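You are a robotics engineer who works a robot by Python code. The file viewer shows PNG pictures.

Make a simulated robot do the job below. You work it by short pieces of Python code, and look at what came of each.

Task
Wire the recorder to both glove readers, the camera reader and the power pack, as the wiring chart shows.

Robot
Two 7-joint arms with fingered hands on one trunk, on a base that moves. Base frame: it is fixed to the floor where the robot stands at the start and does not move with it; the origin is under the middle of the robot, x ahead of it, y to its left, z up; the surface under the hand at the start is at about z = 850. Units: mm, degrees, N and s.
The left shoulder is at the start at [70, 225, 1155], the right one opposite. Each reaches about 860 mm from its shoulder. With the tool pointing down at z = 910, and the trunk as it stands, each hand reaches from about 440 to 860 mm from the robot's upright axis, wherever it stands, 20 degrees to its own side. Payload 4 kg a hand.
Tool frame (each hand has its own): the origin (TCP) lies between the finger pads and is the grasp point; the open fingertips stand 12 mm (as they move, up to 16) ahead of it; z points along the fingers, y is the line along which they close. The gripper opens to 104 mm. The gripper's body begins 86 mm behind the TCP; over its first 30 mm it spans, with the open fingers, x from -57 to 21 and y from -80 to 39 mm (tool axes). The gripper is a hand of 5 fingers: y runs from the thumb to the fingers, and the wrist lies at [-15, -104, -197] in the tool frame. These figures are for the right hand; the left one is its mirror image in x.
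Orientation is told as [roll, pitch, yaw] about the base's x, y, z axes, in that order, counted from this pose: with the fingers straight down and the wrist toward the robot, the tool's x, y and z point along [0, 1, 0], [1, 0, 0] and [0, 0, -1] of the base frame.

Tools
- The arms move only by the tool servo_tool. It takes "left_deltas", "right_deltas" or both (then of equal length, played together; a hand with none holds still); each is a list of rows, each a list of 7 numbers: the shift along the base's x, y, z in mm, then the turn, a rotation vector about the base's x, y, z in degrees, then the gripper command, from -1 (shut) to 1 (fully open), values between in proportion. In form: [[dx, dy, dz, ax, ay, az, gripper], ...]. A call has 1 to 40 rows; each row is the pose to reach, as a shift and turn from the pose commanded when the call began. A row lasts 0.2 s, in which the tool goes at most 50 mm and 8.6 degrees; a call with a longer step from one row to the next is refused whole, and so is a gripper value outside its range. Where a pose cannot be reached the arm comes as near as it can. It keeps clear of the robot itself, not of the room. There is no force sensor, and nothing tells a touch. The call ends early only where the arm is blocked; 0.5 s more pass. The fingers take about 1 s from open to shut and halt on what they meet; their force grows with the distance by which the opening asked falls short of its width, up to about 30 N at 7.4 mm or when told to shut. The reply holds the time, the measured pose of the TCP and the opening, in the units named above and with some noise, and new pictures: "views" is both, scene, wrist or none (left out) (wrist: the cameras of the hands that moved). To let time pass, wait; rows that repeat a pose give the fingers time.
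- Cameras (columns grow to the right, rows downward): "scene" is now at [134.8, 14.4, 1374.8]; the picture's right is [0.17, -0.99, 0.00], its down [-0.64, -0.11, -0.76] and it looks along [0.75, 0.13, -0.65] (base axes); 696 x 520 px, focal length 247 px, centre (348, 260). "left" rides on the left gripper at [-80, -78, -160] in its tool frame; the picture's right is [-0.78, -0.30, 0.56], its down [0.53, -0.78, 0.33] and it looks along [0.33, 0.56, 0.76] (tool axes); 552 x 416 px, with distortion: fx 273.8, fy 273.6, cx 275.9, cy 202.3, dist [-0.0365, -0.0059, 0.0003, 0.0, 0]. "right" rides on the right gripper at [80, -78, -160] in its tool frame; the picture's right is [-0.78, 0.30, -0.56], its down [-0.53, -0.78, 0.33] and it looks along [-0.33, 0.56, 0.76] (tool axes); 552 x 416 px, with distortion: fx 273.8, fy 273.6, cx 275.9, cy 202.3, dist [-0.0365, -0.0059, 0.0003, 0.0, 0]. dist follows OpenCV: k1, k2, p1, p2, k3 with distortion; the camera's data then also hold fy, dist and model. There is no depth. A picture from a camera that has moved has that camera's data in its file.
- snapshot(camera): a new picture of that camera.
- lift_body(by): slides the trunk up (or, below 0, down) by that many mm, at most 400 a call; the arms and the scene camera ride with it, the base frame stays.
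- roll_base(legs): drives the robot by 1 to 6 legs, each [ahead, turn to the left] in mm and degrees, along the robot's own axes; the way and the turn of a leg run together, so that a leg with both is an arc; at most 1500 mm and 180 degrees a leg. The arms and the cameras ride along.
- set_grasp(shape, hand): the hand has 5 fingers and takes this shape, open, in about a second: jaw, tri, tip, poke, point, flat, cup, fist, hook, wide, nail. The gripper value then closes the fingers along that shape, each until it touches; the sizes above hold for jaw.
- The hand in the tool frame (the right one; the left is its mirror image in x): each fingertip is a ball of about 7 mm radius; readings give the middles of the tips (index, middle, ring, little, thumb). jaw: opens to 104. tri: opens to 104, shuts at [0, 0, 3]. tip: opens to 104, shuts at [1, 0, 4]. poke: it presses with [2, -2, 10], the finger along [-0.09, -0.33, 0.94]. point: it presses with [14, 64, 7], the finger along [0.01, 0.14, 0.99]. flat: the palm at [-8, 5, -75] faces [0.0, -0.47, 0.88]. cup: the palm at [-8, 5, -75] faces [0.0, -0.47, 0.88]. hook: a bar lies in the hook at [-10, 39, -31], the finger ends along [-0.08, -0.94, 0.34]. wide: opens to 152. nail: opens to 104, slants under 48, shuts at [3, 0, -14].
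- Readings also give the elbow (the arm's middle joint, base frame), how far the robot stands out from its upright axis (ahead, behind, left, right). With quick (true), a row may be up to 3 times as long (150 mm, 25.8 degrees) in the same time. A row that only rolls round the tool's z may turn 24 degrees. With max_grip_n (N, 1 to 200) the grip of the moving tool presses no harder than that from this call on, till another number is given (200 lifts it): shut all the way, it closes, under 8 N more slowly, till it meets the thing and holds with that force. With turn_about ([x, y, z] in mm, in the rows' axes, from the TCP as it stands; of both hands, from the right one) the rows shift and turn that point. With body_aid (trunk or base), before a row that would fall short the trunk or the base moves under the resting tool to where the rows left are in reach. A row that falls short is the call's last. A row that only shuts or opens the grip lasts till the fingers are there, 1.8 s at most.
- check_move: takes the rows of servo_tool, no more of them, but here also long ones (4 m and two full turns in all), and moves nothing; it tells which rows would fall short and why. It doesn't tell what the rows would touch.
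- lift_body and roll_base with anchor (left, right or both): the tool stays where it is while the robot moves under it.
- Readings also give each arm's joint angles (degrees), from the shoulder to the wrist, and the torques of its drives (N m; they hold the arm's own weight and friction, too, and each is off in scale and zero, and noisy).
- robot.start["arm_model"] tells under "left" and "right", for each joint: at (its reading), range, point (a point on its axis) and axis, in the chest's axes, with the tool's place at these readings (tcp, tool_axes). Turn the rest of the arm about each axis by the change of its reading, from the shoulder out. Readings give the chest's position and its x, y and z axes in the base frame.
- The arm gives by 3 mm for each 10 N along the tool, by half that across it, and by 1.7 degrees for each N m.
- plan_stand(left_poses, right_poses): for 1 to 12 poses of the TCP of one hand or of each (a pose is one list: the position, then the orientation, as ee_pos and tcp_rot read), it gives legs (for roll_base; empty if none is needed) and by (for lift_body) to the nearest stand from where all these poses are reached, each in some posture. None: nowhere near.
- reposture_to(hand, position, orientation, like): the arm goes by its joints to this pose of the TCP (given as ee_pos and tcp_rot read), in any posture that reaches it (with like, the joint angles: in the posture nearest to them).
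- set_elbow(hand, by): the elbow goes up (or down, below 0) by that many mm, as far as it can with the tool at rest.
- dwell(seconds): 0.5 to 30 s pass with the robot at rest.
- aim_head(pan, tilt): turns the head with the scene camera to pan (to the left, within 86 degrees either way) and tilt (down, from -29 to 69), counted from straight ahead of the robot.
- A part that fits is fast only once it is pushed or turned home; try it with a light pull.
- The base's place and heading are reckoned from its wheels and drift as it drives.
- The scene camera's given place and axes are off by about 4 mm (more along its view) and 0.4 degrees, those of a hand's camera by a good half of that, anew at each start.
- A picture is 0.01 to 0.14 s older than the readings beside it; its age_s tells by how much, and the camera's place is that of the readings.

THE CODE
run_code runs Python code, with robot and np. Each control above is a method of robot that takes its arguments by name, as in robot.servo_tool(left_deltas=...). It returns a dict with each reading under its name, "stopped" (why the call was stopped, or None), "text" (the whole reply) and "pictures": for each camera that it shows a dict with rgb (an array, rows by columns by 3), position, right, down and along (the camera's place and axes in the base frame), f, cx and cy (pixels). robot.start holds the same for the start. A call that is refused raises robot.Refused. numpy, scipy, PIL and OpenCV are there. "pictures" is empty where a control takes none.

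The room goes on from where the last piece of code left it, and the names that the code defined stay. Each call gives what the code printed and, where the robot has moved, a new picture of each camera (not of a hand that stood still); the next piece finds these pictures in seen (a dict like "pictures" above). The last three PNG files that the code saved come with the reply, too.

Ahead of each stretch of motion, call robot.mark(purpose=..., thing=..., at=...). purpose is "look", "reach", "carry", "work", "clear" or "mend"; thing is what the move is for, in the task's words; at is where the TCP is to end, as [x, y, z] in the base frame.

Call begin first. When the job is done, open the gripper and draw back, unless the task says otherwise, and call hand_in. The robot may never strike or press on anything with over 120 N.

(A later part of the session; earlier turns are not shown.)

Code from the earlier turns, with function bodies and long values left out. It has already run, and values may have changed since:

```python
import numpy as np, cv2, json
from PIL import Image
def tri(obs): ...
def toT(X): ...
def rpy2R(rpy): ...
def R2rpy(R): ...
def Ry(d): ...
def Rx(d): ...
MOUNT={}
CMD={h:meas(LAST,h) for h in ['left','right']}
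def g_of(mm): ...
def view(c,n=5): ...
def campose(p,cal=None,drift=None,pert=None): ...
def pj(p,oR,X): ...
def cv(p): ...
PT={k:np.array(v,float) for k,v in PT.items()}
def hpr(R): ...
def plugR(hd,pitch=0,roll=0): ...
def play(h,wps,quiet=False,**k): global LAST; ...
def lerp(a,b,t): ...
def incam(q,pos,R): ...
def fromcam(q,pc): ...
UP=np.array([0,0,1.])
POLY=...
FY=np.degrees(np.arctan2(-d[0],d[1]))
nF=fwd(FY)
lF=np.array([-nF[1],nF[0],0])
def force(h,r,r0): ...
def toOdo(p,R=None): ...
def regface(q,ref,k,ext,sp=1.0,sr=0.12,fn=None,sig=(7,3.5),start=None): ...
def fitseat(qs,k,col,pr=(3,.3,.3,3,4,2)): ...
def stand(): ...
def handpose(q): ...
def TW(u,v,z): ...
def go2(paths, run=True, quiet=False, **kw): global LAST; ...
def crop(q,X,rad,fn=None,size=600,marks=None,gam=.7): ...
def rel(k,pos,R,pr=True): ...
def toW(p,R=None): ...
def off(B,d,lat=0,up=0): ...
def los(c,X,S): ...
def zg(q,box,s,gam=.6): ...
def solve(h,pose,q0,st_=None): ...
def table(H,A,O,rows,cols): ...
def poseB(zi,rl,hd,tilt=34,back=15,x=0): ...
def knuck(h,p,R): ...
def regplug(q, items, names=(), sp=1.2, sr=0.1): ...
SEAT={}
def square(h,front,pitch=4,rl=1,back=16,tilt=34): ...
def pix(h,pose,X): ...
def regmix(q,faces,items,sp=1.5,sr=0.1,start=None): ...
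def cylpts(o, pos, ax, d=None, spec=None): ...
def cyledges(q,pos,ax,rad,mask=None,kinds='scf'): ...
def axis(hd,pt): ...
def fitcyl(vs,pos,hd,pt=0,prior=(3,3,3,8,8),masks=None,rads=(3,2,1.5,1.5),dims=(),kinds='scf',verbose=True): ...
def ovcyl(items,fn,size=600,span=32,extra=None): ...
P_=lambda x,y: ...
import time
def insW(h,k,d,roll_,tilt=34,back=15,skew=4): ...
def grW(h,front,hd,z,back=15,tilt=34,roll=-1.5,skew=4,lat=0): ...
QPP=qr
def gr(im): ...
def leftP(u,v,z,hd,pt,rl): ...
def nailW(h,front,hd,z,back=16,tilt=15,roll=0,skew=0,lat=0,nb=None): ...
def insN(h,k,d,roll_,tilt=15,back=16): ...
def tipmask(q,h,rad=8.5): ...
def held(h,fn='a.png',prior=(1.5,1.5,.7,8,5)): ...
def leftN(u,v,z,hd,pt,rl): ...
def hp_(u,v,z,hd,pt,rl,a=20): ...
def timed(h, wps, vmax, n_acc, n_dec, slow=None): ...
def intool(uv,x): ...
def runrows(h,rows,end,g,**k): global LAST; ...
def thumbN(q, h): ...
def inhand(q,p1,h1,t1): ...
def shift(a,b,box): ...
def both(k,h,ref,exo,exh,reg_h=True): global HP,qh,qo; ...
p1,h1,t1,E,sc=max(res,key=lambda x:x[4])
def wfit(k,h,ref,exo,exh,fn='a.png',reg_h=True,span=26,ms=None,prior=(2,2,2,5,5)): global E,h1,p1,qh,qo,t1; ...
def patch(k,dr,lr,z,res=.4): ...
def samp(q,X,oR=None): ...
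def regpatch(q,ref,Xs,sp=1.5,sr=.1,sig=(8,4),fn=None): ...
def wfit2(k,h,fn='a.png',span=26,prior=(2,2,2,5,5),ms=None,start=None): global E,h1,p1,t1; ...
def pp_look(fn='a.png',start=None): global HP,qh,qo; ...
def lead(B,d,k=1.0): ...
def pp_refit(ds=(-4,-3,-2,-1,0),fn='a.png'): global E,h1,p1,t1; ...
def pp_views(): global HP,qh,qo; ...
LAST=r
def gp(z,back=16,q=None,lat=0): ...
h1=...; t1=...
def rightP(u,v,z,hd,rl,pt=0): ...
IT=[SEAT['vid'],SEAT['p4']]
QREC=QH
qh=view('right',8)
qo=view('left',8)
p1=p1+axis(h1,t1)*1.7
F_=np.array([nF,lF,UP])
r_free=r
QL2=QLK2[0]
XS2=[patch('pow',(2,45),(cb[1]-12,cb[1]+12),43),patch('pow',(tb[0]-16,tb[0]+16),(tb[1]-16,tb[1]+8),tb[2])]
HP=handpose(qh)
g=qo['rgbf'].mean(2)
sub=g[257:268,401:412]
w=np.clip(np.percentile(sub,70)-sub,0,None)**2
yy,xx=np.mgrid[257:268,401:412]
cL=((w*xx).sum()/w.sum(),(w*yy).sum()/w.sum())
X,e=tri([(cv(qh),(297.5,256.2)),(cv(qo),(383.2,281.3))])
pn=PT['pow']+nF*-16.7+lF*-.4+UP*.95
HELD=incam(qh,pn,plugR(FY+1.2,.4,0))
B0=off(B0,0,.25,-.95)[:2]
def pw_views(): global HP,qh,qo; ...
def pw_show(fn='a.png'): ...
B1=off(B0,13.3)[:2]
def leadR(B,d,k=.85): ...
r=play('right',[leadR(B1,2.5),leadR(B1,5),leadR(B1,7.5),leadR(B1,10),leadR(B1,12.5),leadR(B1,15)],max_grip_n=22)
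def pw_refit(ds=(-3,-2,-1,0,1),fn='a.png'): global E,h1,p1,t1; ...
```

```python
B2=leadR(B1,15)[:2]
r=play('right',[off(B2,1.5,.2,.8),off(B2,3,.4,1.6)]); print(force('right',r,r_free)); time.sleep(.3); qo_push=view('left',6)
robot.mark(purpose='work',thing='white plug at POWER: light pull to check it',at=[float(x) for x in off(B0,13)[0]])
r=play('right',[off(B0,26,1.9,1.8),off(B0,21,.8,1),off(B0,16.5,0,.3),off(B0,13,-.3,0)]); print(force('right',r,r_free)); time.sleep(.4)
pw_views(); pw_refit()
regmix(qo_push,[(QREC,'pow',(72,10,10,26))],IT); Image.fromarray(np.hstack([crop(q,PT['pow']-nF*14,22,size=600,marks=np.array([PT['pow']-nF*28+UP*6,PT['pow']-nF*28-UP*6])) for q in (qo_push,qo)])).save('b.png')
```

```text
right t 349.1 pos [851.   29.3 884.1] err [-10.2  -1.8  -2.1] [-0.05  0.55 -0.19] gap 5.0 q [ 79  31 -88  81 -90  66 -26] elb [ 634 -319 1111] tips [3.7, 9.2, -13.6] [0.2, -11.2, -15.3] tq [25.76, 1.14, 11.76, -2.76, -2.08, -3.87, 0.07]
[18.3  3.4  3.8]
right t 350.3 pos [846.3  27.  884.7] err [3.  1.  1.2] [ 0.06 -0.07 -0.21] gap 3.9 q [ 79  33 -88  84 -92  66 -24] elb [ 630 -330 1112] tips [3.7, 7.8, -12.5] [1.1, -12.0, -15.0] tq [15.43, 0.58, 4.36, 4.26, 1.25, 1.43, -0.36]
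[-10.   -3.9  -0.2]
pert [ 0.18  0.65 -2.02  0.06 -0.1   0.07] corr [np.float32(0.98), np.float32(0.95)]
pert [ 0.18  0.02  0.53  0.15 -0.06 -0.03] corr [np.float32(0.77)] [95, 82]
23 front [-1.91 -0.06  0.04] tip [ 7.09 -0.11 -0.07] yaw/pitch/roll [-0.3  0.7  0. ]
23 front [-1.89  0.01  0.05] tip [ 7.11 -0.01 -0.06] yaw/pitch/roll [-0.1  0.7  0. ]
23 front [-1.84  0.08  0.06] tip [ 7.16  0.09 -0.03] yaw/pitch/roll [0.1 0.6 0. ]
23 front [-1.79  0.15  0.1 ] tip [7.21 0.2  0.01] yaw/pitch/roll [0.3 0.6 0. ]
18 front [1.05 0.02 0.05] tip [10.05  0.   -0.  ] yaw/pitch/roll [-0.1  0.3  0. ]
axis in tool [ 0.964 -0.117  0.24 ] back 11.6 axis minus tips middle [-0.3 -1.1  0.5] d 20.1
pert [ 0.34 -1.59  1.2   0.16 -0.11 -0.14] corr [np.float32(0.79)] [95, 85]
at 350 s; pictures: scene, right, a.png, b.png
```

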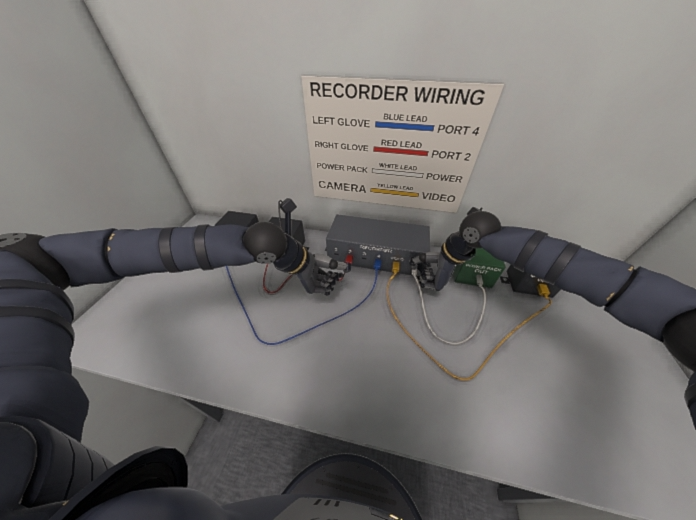

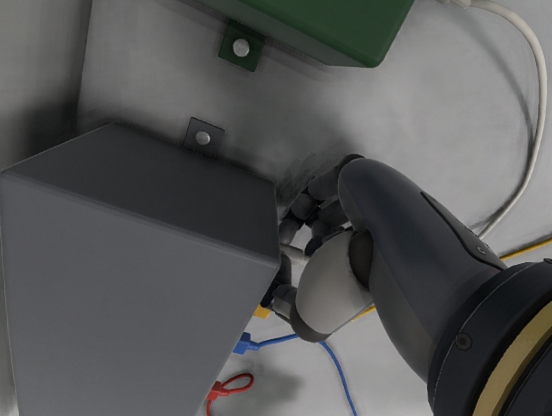

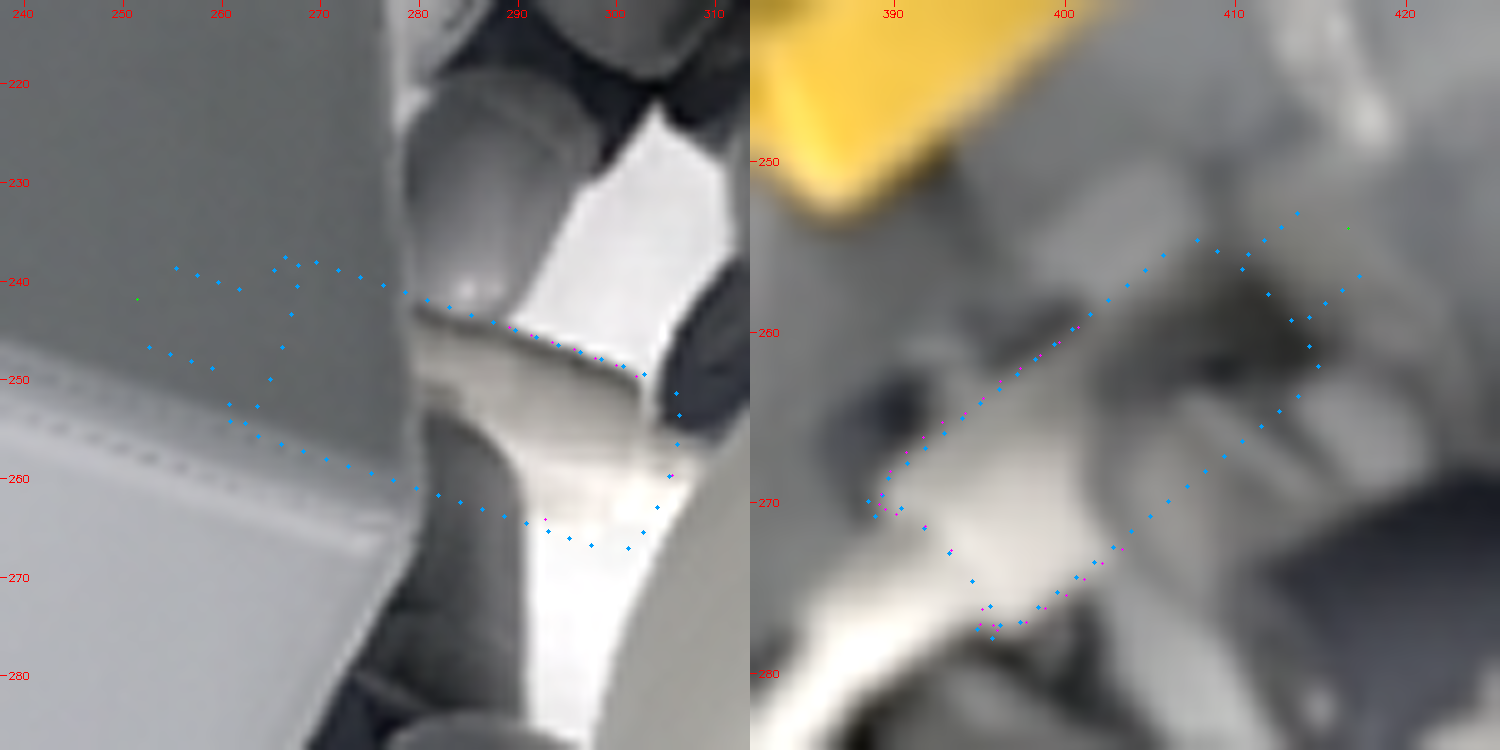

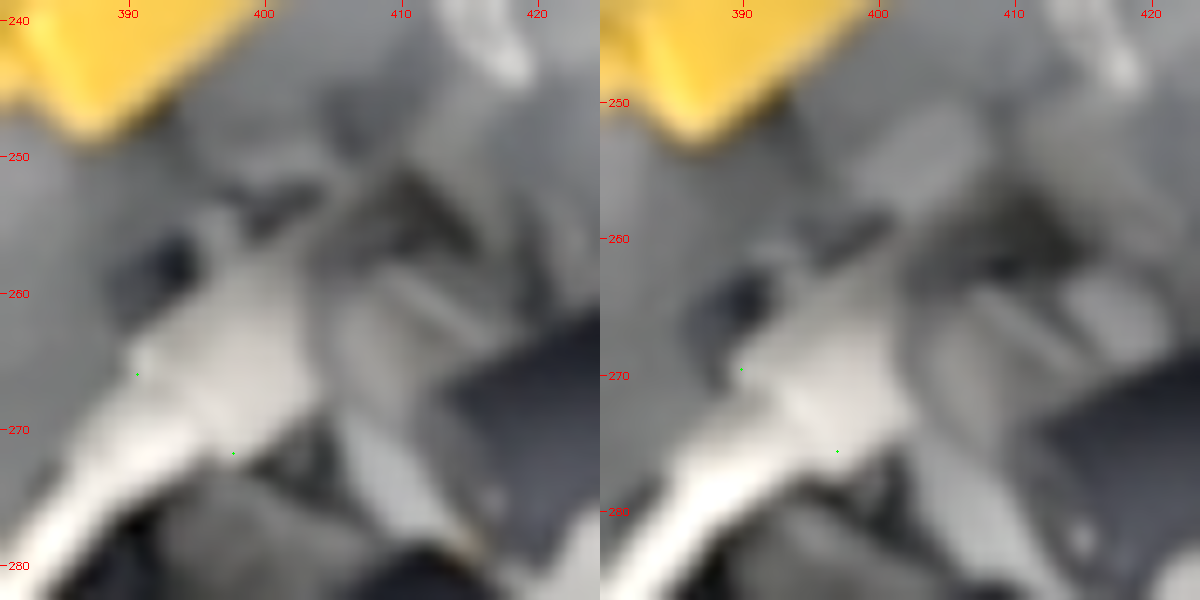

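```python
robot.mark(purpose='work',thing='white plug at POWER: press home again after the pull check',at=[float(x) for x in off(B0,30)[0]])
r=play('right',[off(B0,19,.3,.3),off(B0,25,1.6,1.6),off(B0,30,2.7,2.7),off(B0,30,2.7,2.7),off(B0,25,1.6,1.6),off(B0,20,.4,.4)]); print(force('right',r,r_free))
robot.mark(purpose='clear',thing='white plug at POWER',at=[float(x) for x in CMD['right'][0]])
r=play('right',[(CMD['right'][0],CMD['right'][1],g_of(24))]); time.sleep(.4)
pw_views(); pw_refit(ds=(-2,-1,0,1))
```

```text
right t 352.0 pos [848.4  27.5 884.3] err [-1.8  0.1  0.4] [ 0.09  0.15 -0.18] gap 4.7 q [ 79  32 -88  83 -91  66 -25] elb [ 631 -328 1109] tips [4.0, 8.2, -14.1] [-1.2, -11.1, -15.8] tq [18.4, 1.24, 6.6, 1.82, 0.05, -0.13, -0.18]
[-0.7 -2.1  0.6]
right t 353.5 pos [850.2  27.6 883.6] err [ 0.   0.2 -0.3] [ 0.09  0.14 -0.28] gap 24.7 q [ 79  32 -88  83 -91  66 -25] elb [ 633 -325 1111] tips [1.9, 19.8, -13.6] [1.8, -20.4, -14.8] tq [18.58, 0.81, 6.85, 2.7, 0.17, -0.41, -0.18]
pert [-1.85  0.06 -1.85  0.2  -0.23  0.18] corr [np.float32(0.97), np.float32(0.93)]
pert [ 1.13 -1.13  0.14  0.21 -0.14 -0.1 ] corr [np.float32(0.75)] [97, 84]
27 front [-0.17  0.08 -0.61] tip [ 8.83  0.15 -0.57] yaw/pitch/roll [ 0.5 -0.2  0. ]
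28 front [-0.16  0.12 -0.62] tip [ 8.84  0.22 -0.58] yaw/pitch/roll [ 0.6 -0.2  0. ]
27 front [-0.03  0.22 -0.49] tip [ 8.97  0.37 -0.38] yaw/pitch/roll [ 1.  -0.7  0. ]
26 front [ 0.07  0.38 -0.35] tip [ 9.07  0.64 -0.15] yaw/pitch/roll [ 1.6 -1.3  0. ]
axis in tool [ 0.963 -0.133  0.236] back 12.0 axis minus tips middle [-0.8 -2.2  2.2] d 40.2
at 354 s; pictures: scene, right, a.png
```

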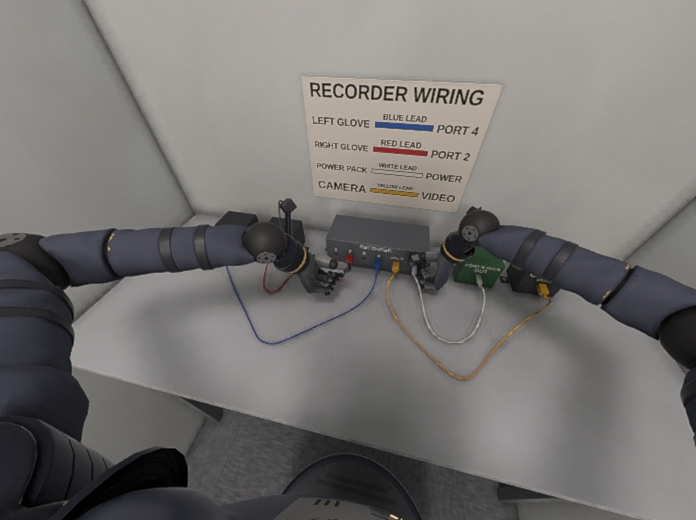

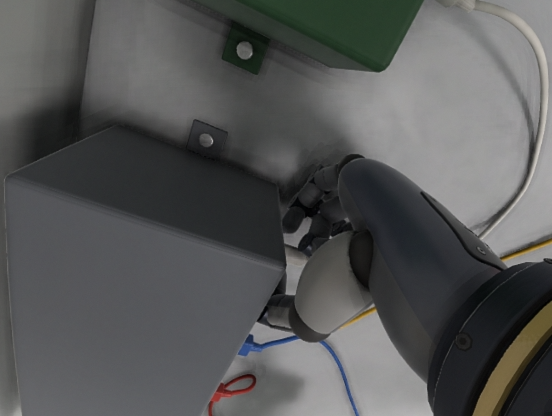

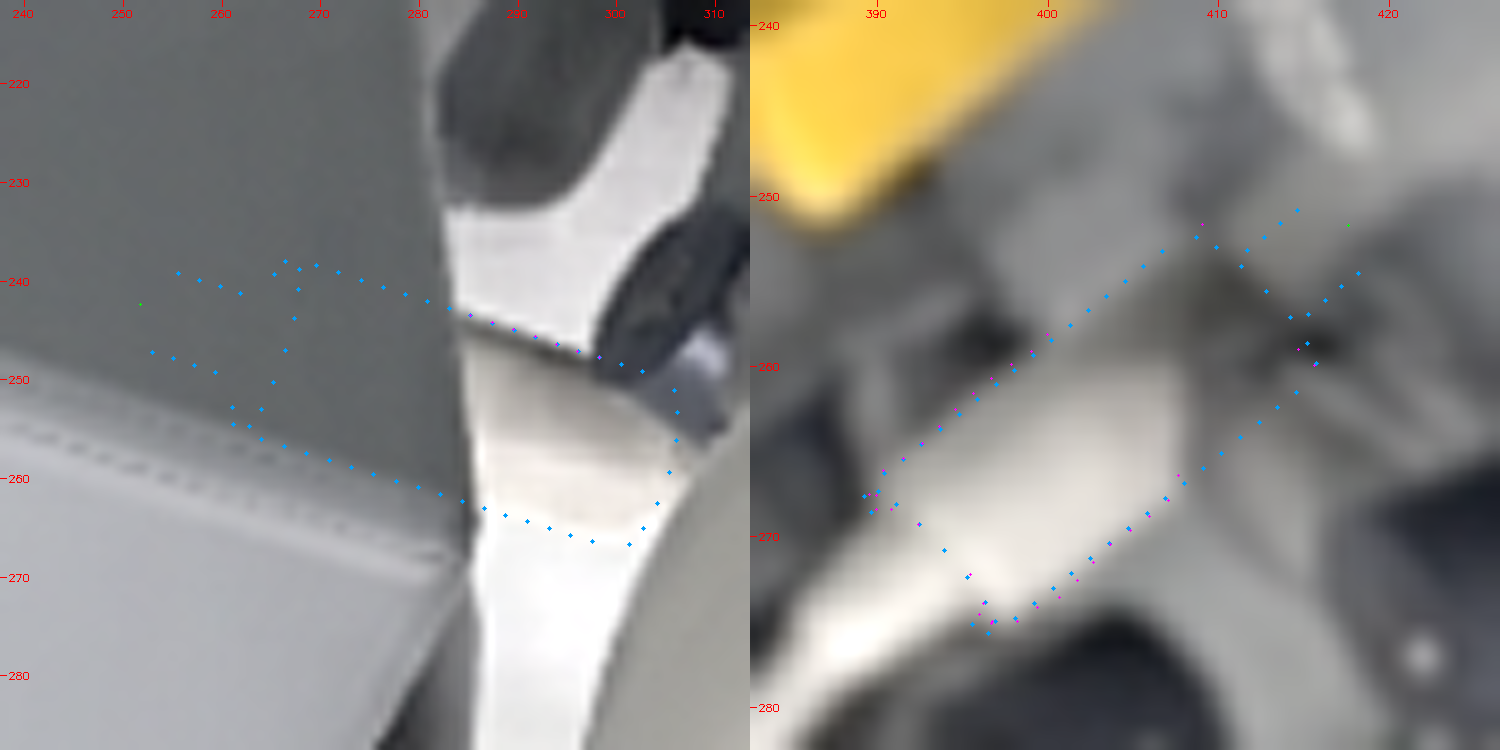

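```python
s0=stand(); names=['LG','RG','p2','p4','vid','pow','PP','CAM']; XA=np.array([PT[k]-nF*10 for k in names])
def vis(h,P):
    uv=pix(h,toW(P[0],P[1]),XA); c=P[0]+P[1]@MOUNT[h][0]; return {k:(int(u[0]),int(u[1])) for k,u,X in zip(names,uv,XA) if 15<u[0]<540 and 15<u[1]<400 and cv2.pointPolygonTest(POLY[h],tuple(u),True)<-12 and (X-c)@(P[1]@MOUNT[h][1])[:,2]>0},toT(c).round()
for pos,rpy in (((690,330,1000),(-44,35,65)),((690,360,1000),(-40,20,75)),((680,300,1010),(-44,40,65)),((700,380,990),(-40,30,80))):
    P=toOdo(TW(*pos),rpy2R(list(rpy))); print(pos,rpy,*vis('left',P)); solve('left',P,np.array(LAST['left_joint angles']))
P0,R0_=CMD['right']; print(np.round(R2rpy(R0_)))
for pos,dR in (((715,-140,985),Rx(0)),((705,-140,985),Ry(-12)),((700,-170,990),Ry(-15)@Rx(-12))):
    P=(toOdo(TW(*pos)),dR@R0_); print(pos,*vis('right',P)); solve('right',P,np.array(LAST['right_joint angles']))
```

```text
(690, 330, 1000) (-44, 35, 65) {'LG': (277, 56), 'RG': (353, 159), 'p2': (447, 286), 'p4': (478, 329), 'vid': (496, 354), 'pow': (514, 378)} [ 662.  391. 1185.]
   ik [  92.   97.  -92.  129. -101.   57.  -60.] 0.0
(690, 360, 1000) (-40, 20, 75) {'LG': (314, 123), 'RG': (386, 217), 'p2': (509, 374)} [ 647.  366. 1190.]
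   ik [  96.   96.  -95.  135. -122.   69.  -46.] 0.0
(680, 300, 1010) (-44, 40, 65) {'RG': (343, 127), 'p2': (427, 255), 'p4': (454, 295), 'vid': (469, 319), 'pow': (484, 341)} [ 660.  374. 1191.]
   ik [ 93.  95. -91. 131. -97.  59. -55.] 0.0
(700, 380, 990) (-40, 30, 80) {'LG': (333, 119), 'RG': (394, 231), 'p2': (481, 394)} [ 666.  415. 1180.]
   ik [  93.   96.  -94.  128. -113.   64.  -47.] 0.0
[  2.  57. -97.]
(715, -140, 985) {'p2': (97, 319), 'p4': (106, 274), 'vid': (113, 241), 'pow': (122, 202), 'PP': (160, 21)} [ 767. -243. 1139.]
   ik [ 87.  57. -84. 119. -86.  74. -13.] 0.0
(705, -140, 985) {'RG': (92, 397), 'p2': (115, 309), 'p4': (126, 264), 'vid': (134, 233), 'pow': (144, 197), 'PP': (186, 36)} [ 724. -239. 1149.]
   ik [  87.   61.  -87.  129. -101.   68.   -6.] 0.0
(700, -170, 990) {'p2': (88, 369), 'p4': (105, 316), 'vid': (117, 281), 'pow': (129, 243), 'PP': (175, 100)} [ 709. -234. 1173.]
   ik [  94.   60.  -90.  132. -104.   80.   -2.] 0.1
at 354 s; pictures: none, as the robot has not moved
```

```python
P0,R0_=CMD['right']; a=(P0-R0_[:,2]*23+UP*2-nF*2,R0_,None); b=(P0-R0_[:,2]*44+UP*24-nF*32,R0_,None)
FR=(toOdo(TW(705,-140,995)),Ry(-12)@R0_,1.0); m=(toOdo(TW(760,-122,965)),Ry(-5)@R0_,g_of(45))
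FL=toOdo(TW(690,340,1005),rpy2R([-44,33,67]))+(1.0,); mL=lerp(CMD['left']+(None,),FL,.4); mL=(mL[0]+[0,0,14],mL[1],g_of(45))
paths={'right':([a,b,m,FR],0,dict(v=20)),'left':([mL,FL],2,dict(v=30))}
_=go2(paths,run=False)
robot.mark(purpose='clear',thing='white plug at POWER; both hands draw back',at=[float(x) for x in FR[0]])
r=go2(paths); print(r['stands out']); time.sleep(.5)
qr=view('right',8); ql=view('left',8); qs=view('scene',8)
t1_=[crop(ql,PT[k]-nF*10,int(30*274/np.linalg.norm(PT[k]-campose(ql)[0])),size=400,marks=np.array([PT[k]+UP*500])) for k in ('LG','RG','p2')]
t2_=[crop(qr,PT[k]-nF*10,int(30*274/np.linalg.norm(PT[k]-campose(qr)[0])),size=400,marks=np.array([PT[k]+UP*500])) for k in ('p4','vid','pow')]
Image.fromarray(np.vstack([np.hstack(t1_),np.hstack(t2_)])).save('a.png'); Image.fromarray(zg(qs,(200,60,600,400),3,.8)).save('b.png')
```

```text
13 rows {'right': 12, 'left': 11} every row is in reach
left fingertips at the last pose, as now bent (base frame): [[650.0, 439.0, 1003.0], [616.0, 442.0, 1031.0], [598.0, 444.0, 1028.0], [586.0, 446.0, 1026.0], [636.0, 410.0, 1026.0]]
right fingertips at the last pose, as now bent (base frame): [[714.0, -82.0, 986.0], [693.0, -96.0, 1021.0], [675.0, -98.0, 1024.0], [662.0, -101.0, 1025.0], [710.0, -62.0, 1020.0]]
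right t 356.6 pos [714.3 -59.6 994.2] err [-0.7  0.1 -0.8] [ 0.3   0.29 -0.38] gap 98.6 q [ 89  61 -86 129 -99  70  -6] elb [ 488. -511. 1161.]
left t 356.6 pos [ 648.5  416.1 1004.6] err [-0.1  0.2 -0.4] [-0.09  0.31 -0.02] gap 98.1 q [  88   98  -86  129 -103   58  -58] elb [ 275.  546. 1167.]
[492.0, 270.0, 621.0, 568.0]
at 359 s; pictures: scene, right, left, a.png, b.png
```

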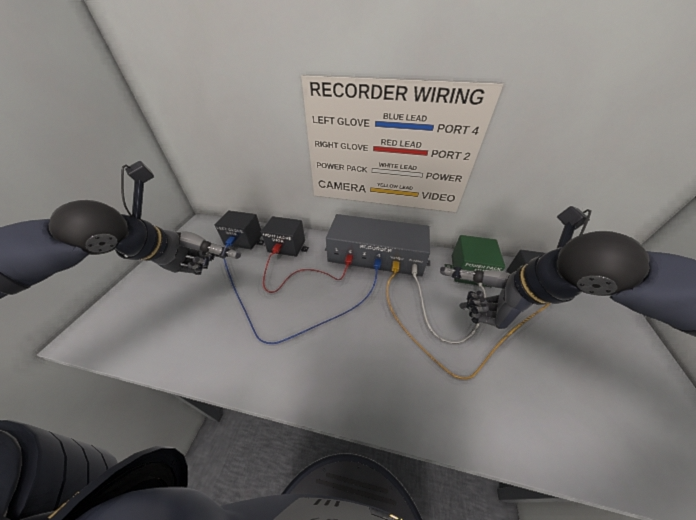

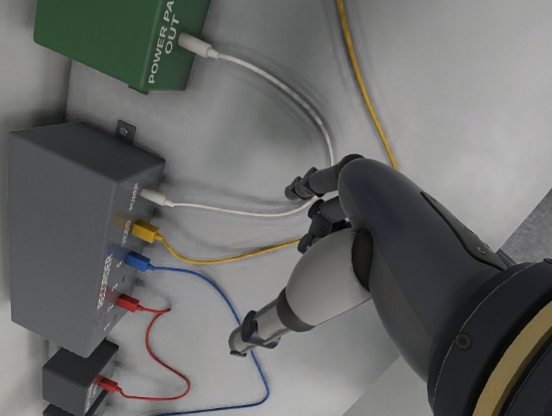

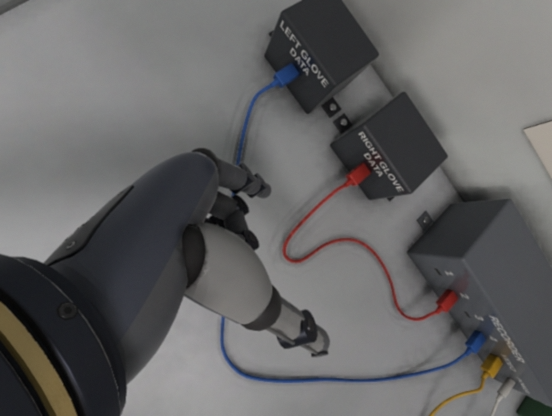

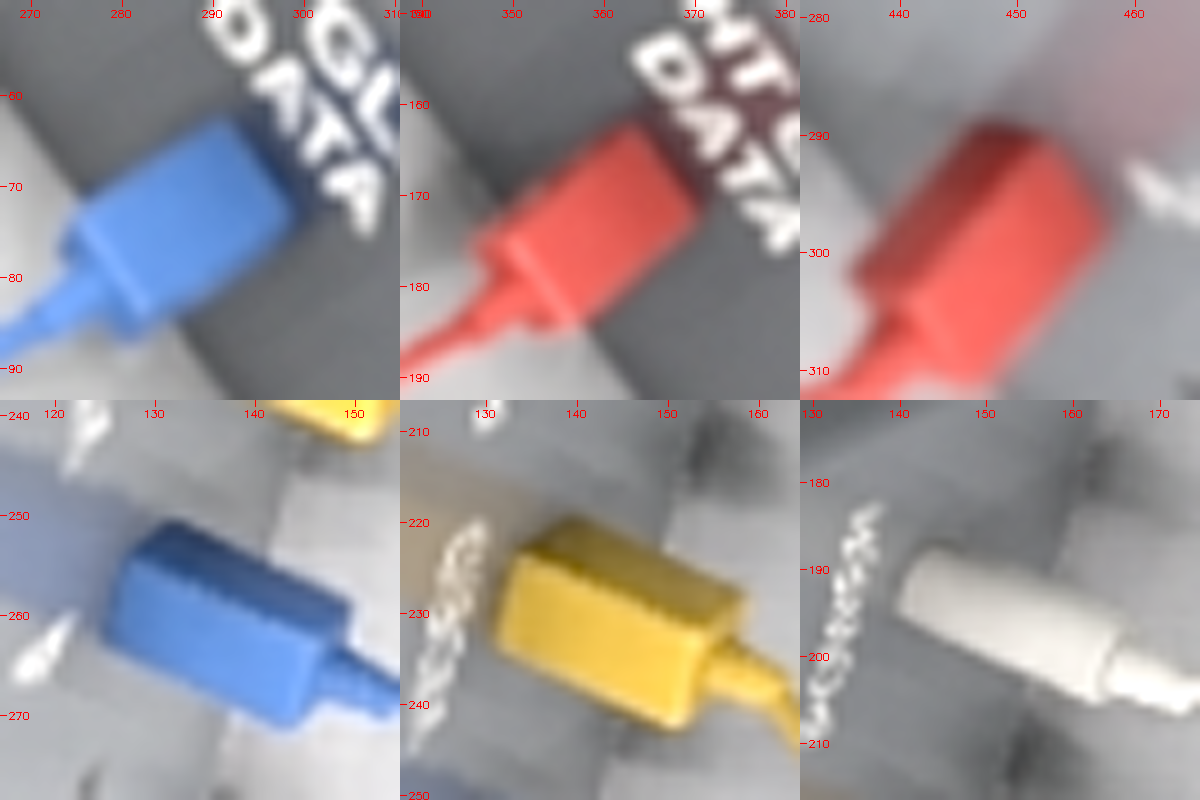

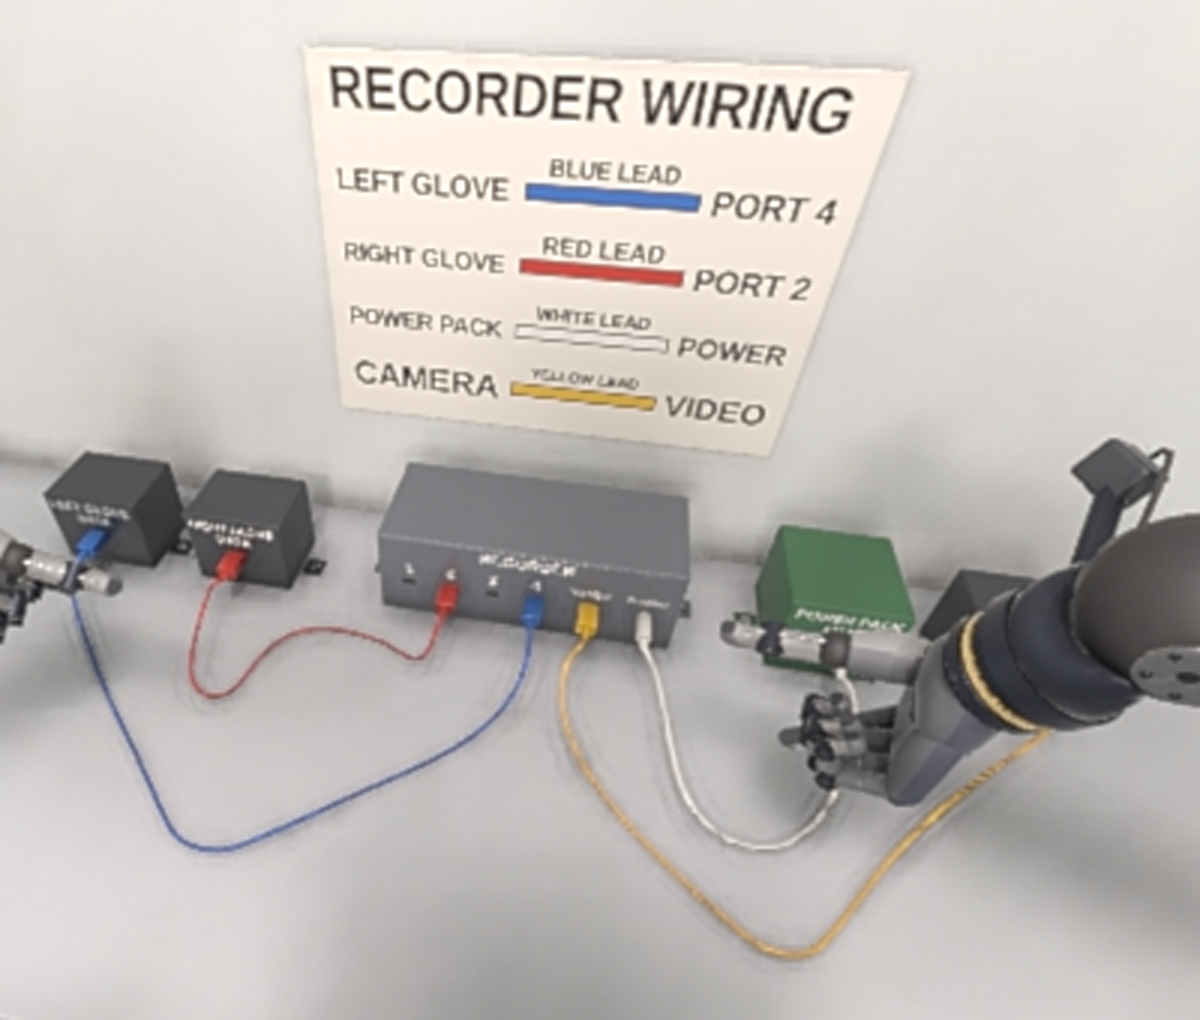

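```python
regmix(qr,[(QREC,'pow',(72,-24,10,26))],IT); qr['sgn']=-1
for k in ('pow','PP'):
    if k=='PP': regface(qr,QPP,'PP',(46,-15,12,42))
    res=[fitcyl([qr],PT[k]+nF*d,FY,0,prior=(1.5,.3,.3,3,3),rads=(1.5,1.2,1),kinds='scf',verbose=False) for d in (-2,-1,0,1)]
    x=max(res,key=lambda x:x[4]); print(k,round(x[4]),end=' '); rel(k,x[0],plugR(x[1],x[2],0))
regplug(ql,[SEAT['RG'],SEAT['p4'],SEAT['vid']],['p1'])
for k,col in (('LG','b'),('RG','r'),('p2','r'),('p4','b'),('vid','y')):
    print(k,end=' '); fitseat([ql],k,col)
```

```text
pert [-1.39  0.3  -1.45  0.01 -0.08 -0.09] corr [np.float32(0.93)] [97, 90]
pow 27 front [-0.59  0.23  0.  ] tip [ 8.4   0.47 -0.18] yaw/pitch/roll [1.5 1.1 0. ]
pert [-0.7  -0.48 -0.57 -0.11 -0.02  0.11] corr 0.989 sd [0.28 0.49 0.49 0.09 0.04 0.08]
PP 42 front [-0.15 -0.13 -0.02] tip [ 8.85 -0.18 -0.06] yaw/pitch/roll [-0.3  0.2  0. ]
p1 pred [438.63 269.91] shift [-1.   1.4] score 4.2 g 0.8
pert [ 1.13  0.63  1.12  0.08 -0.05  0.07] [88, 88, 96]
LG front [-0.    1.43  0.06] tip [8.96 1.51 0.83] yaw/pitch/roll [ 0.5 -5.   9.1]
RG front [ 0.57 -0.32 -0.02] tip [ 9.53 -0.35  0.83] yaw/pitch/roll [-0.2 -5.4 -5. ]
p2 front [-0.58  0.05 -0.03] tip [8.4  0.34 0.49] yaw/pitch/roll [ 1.9 -3.3 -0.5]
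p4 front [-0.39 -0.09  0.09] tip [8.6  0.04 0.15] yaw/pitch/roll [ 0.8 -0.3 -0.9]
vid front [-0.16 -0.04  0.08] tip [ 8.84  0.13 -0.06] yaw/pitch/roll [ 1.1  0.9 -1.1]
at 359 s; pictures: none, as the robot has not moved
```

Request:
hand_in()

```text
Handed in.
```

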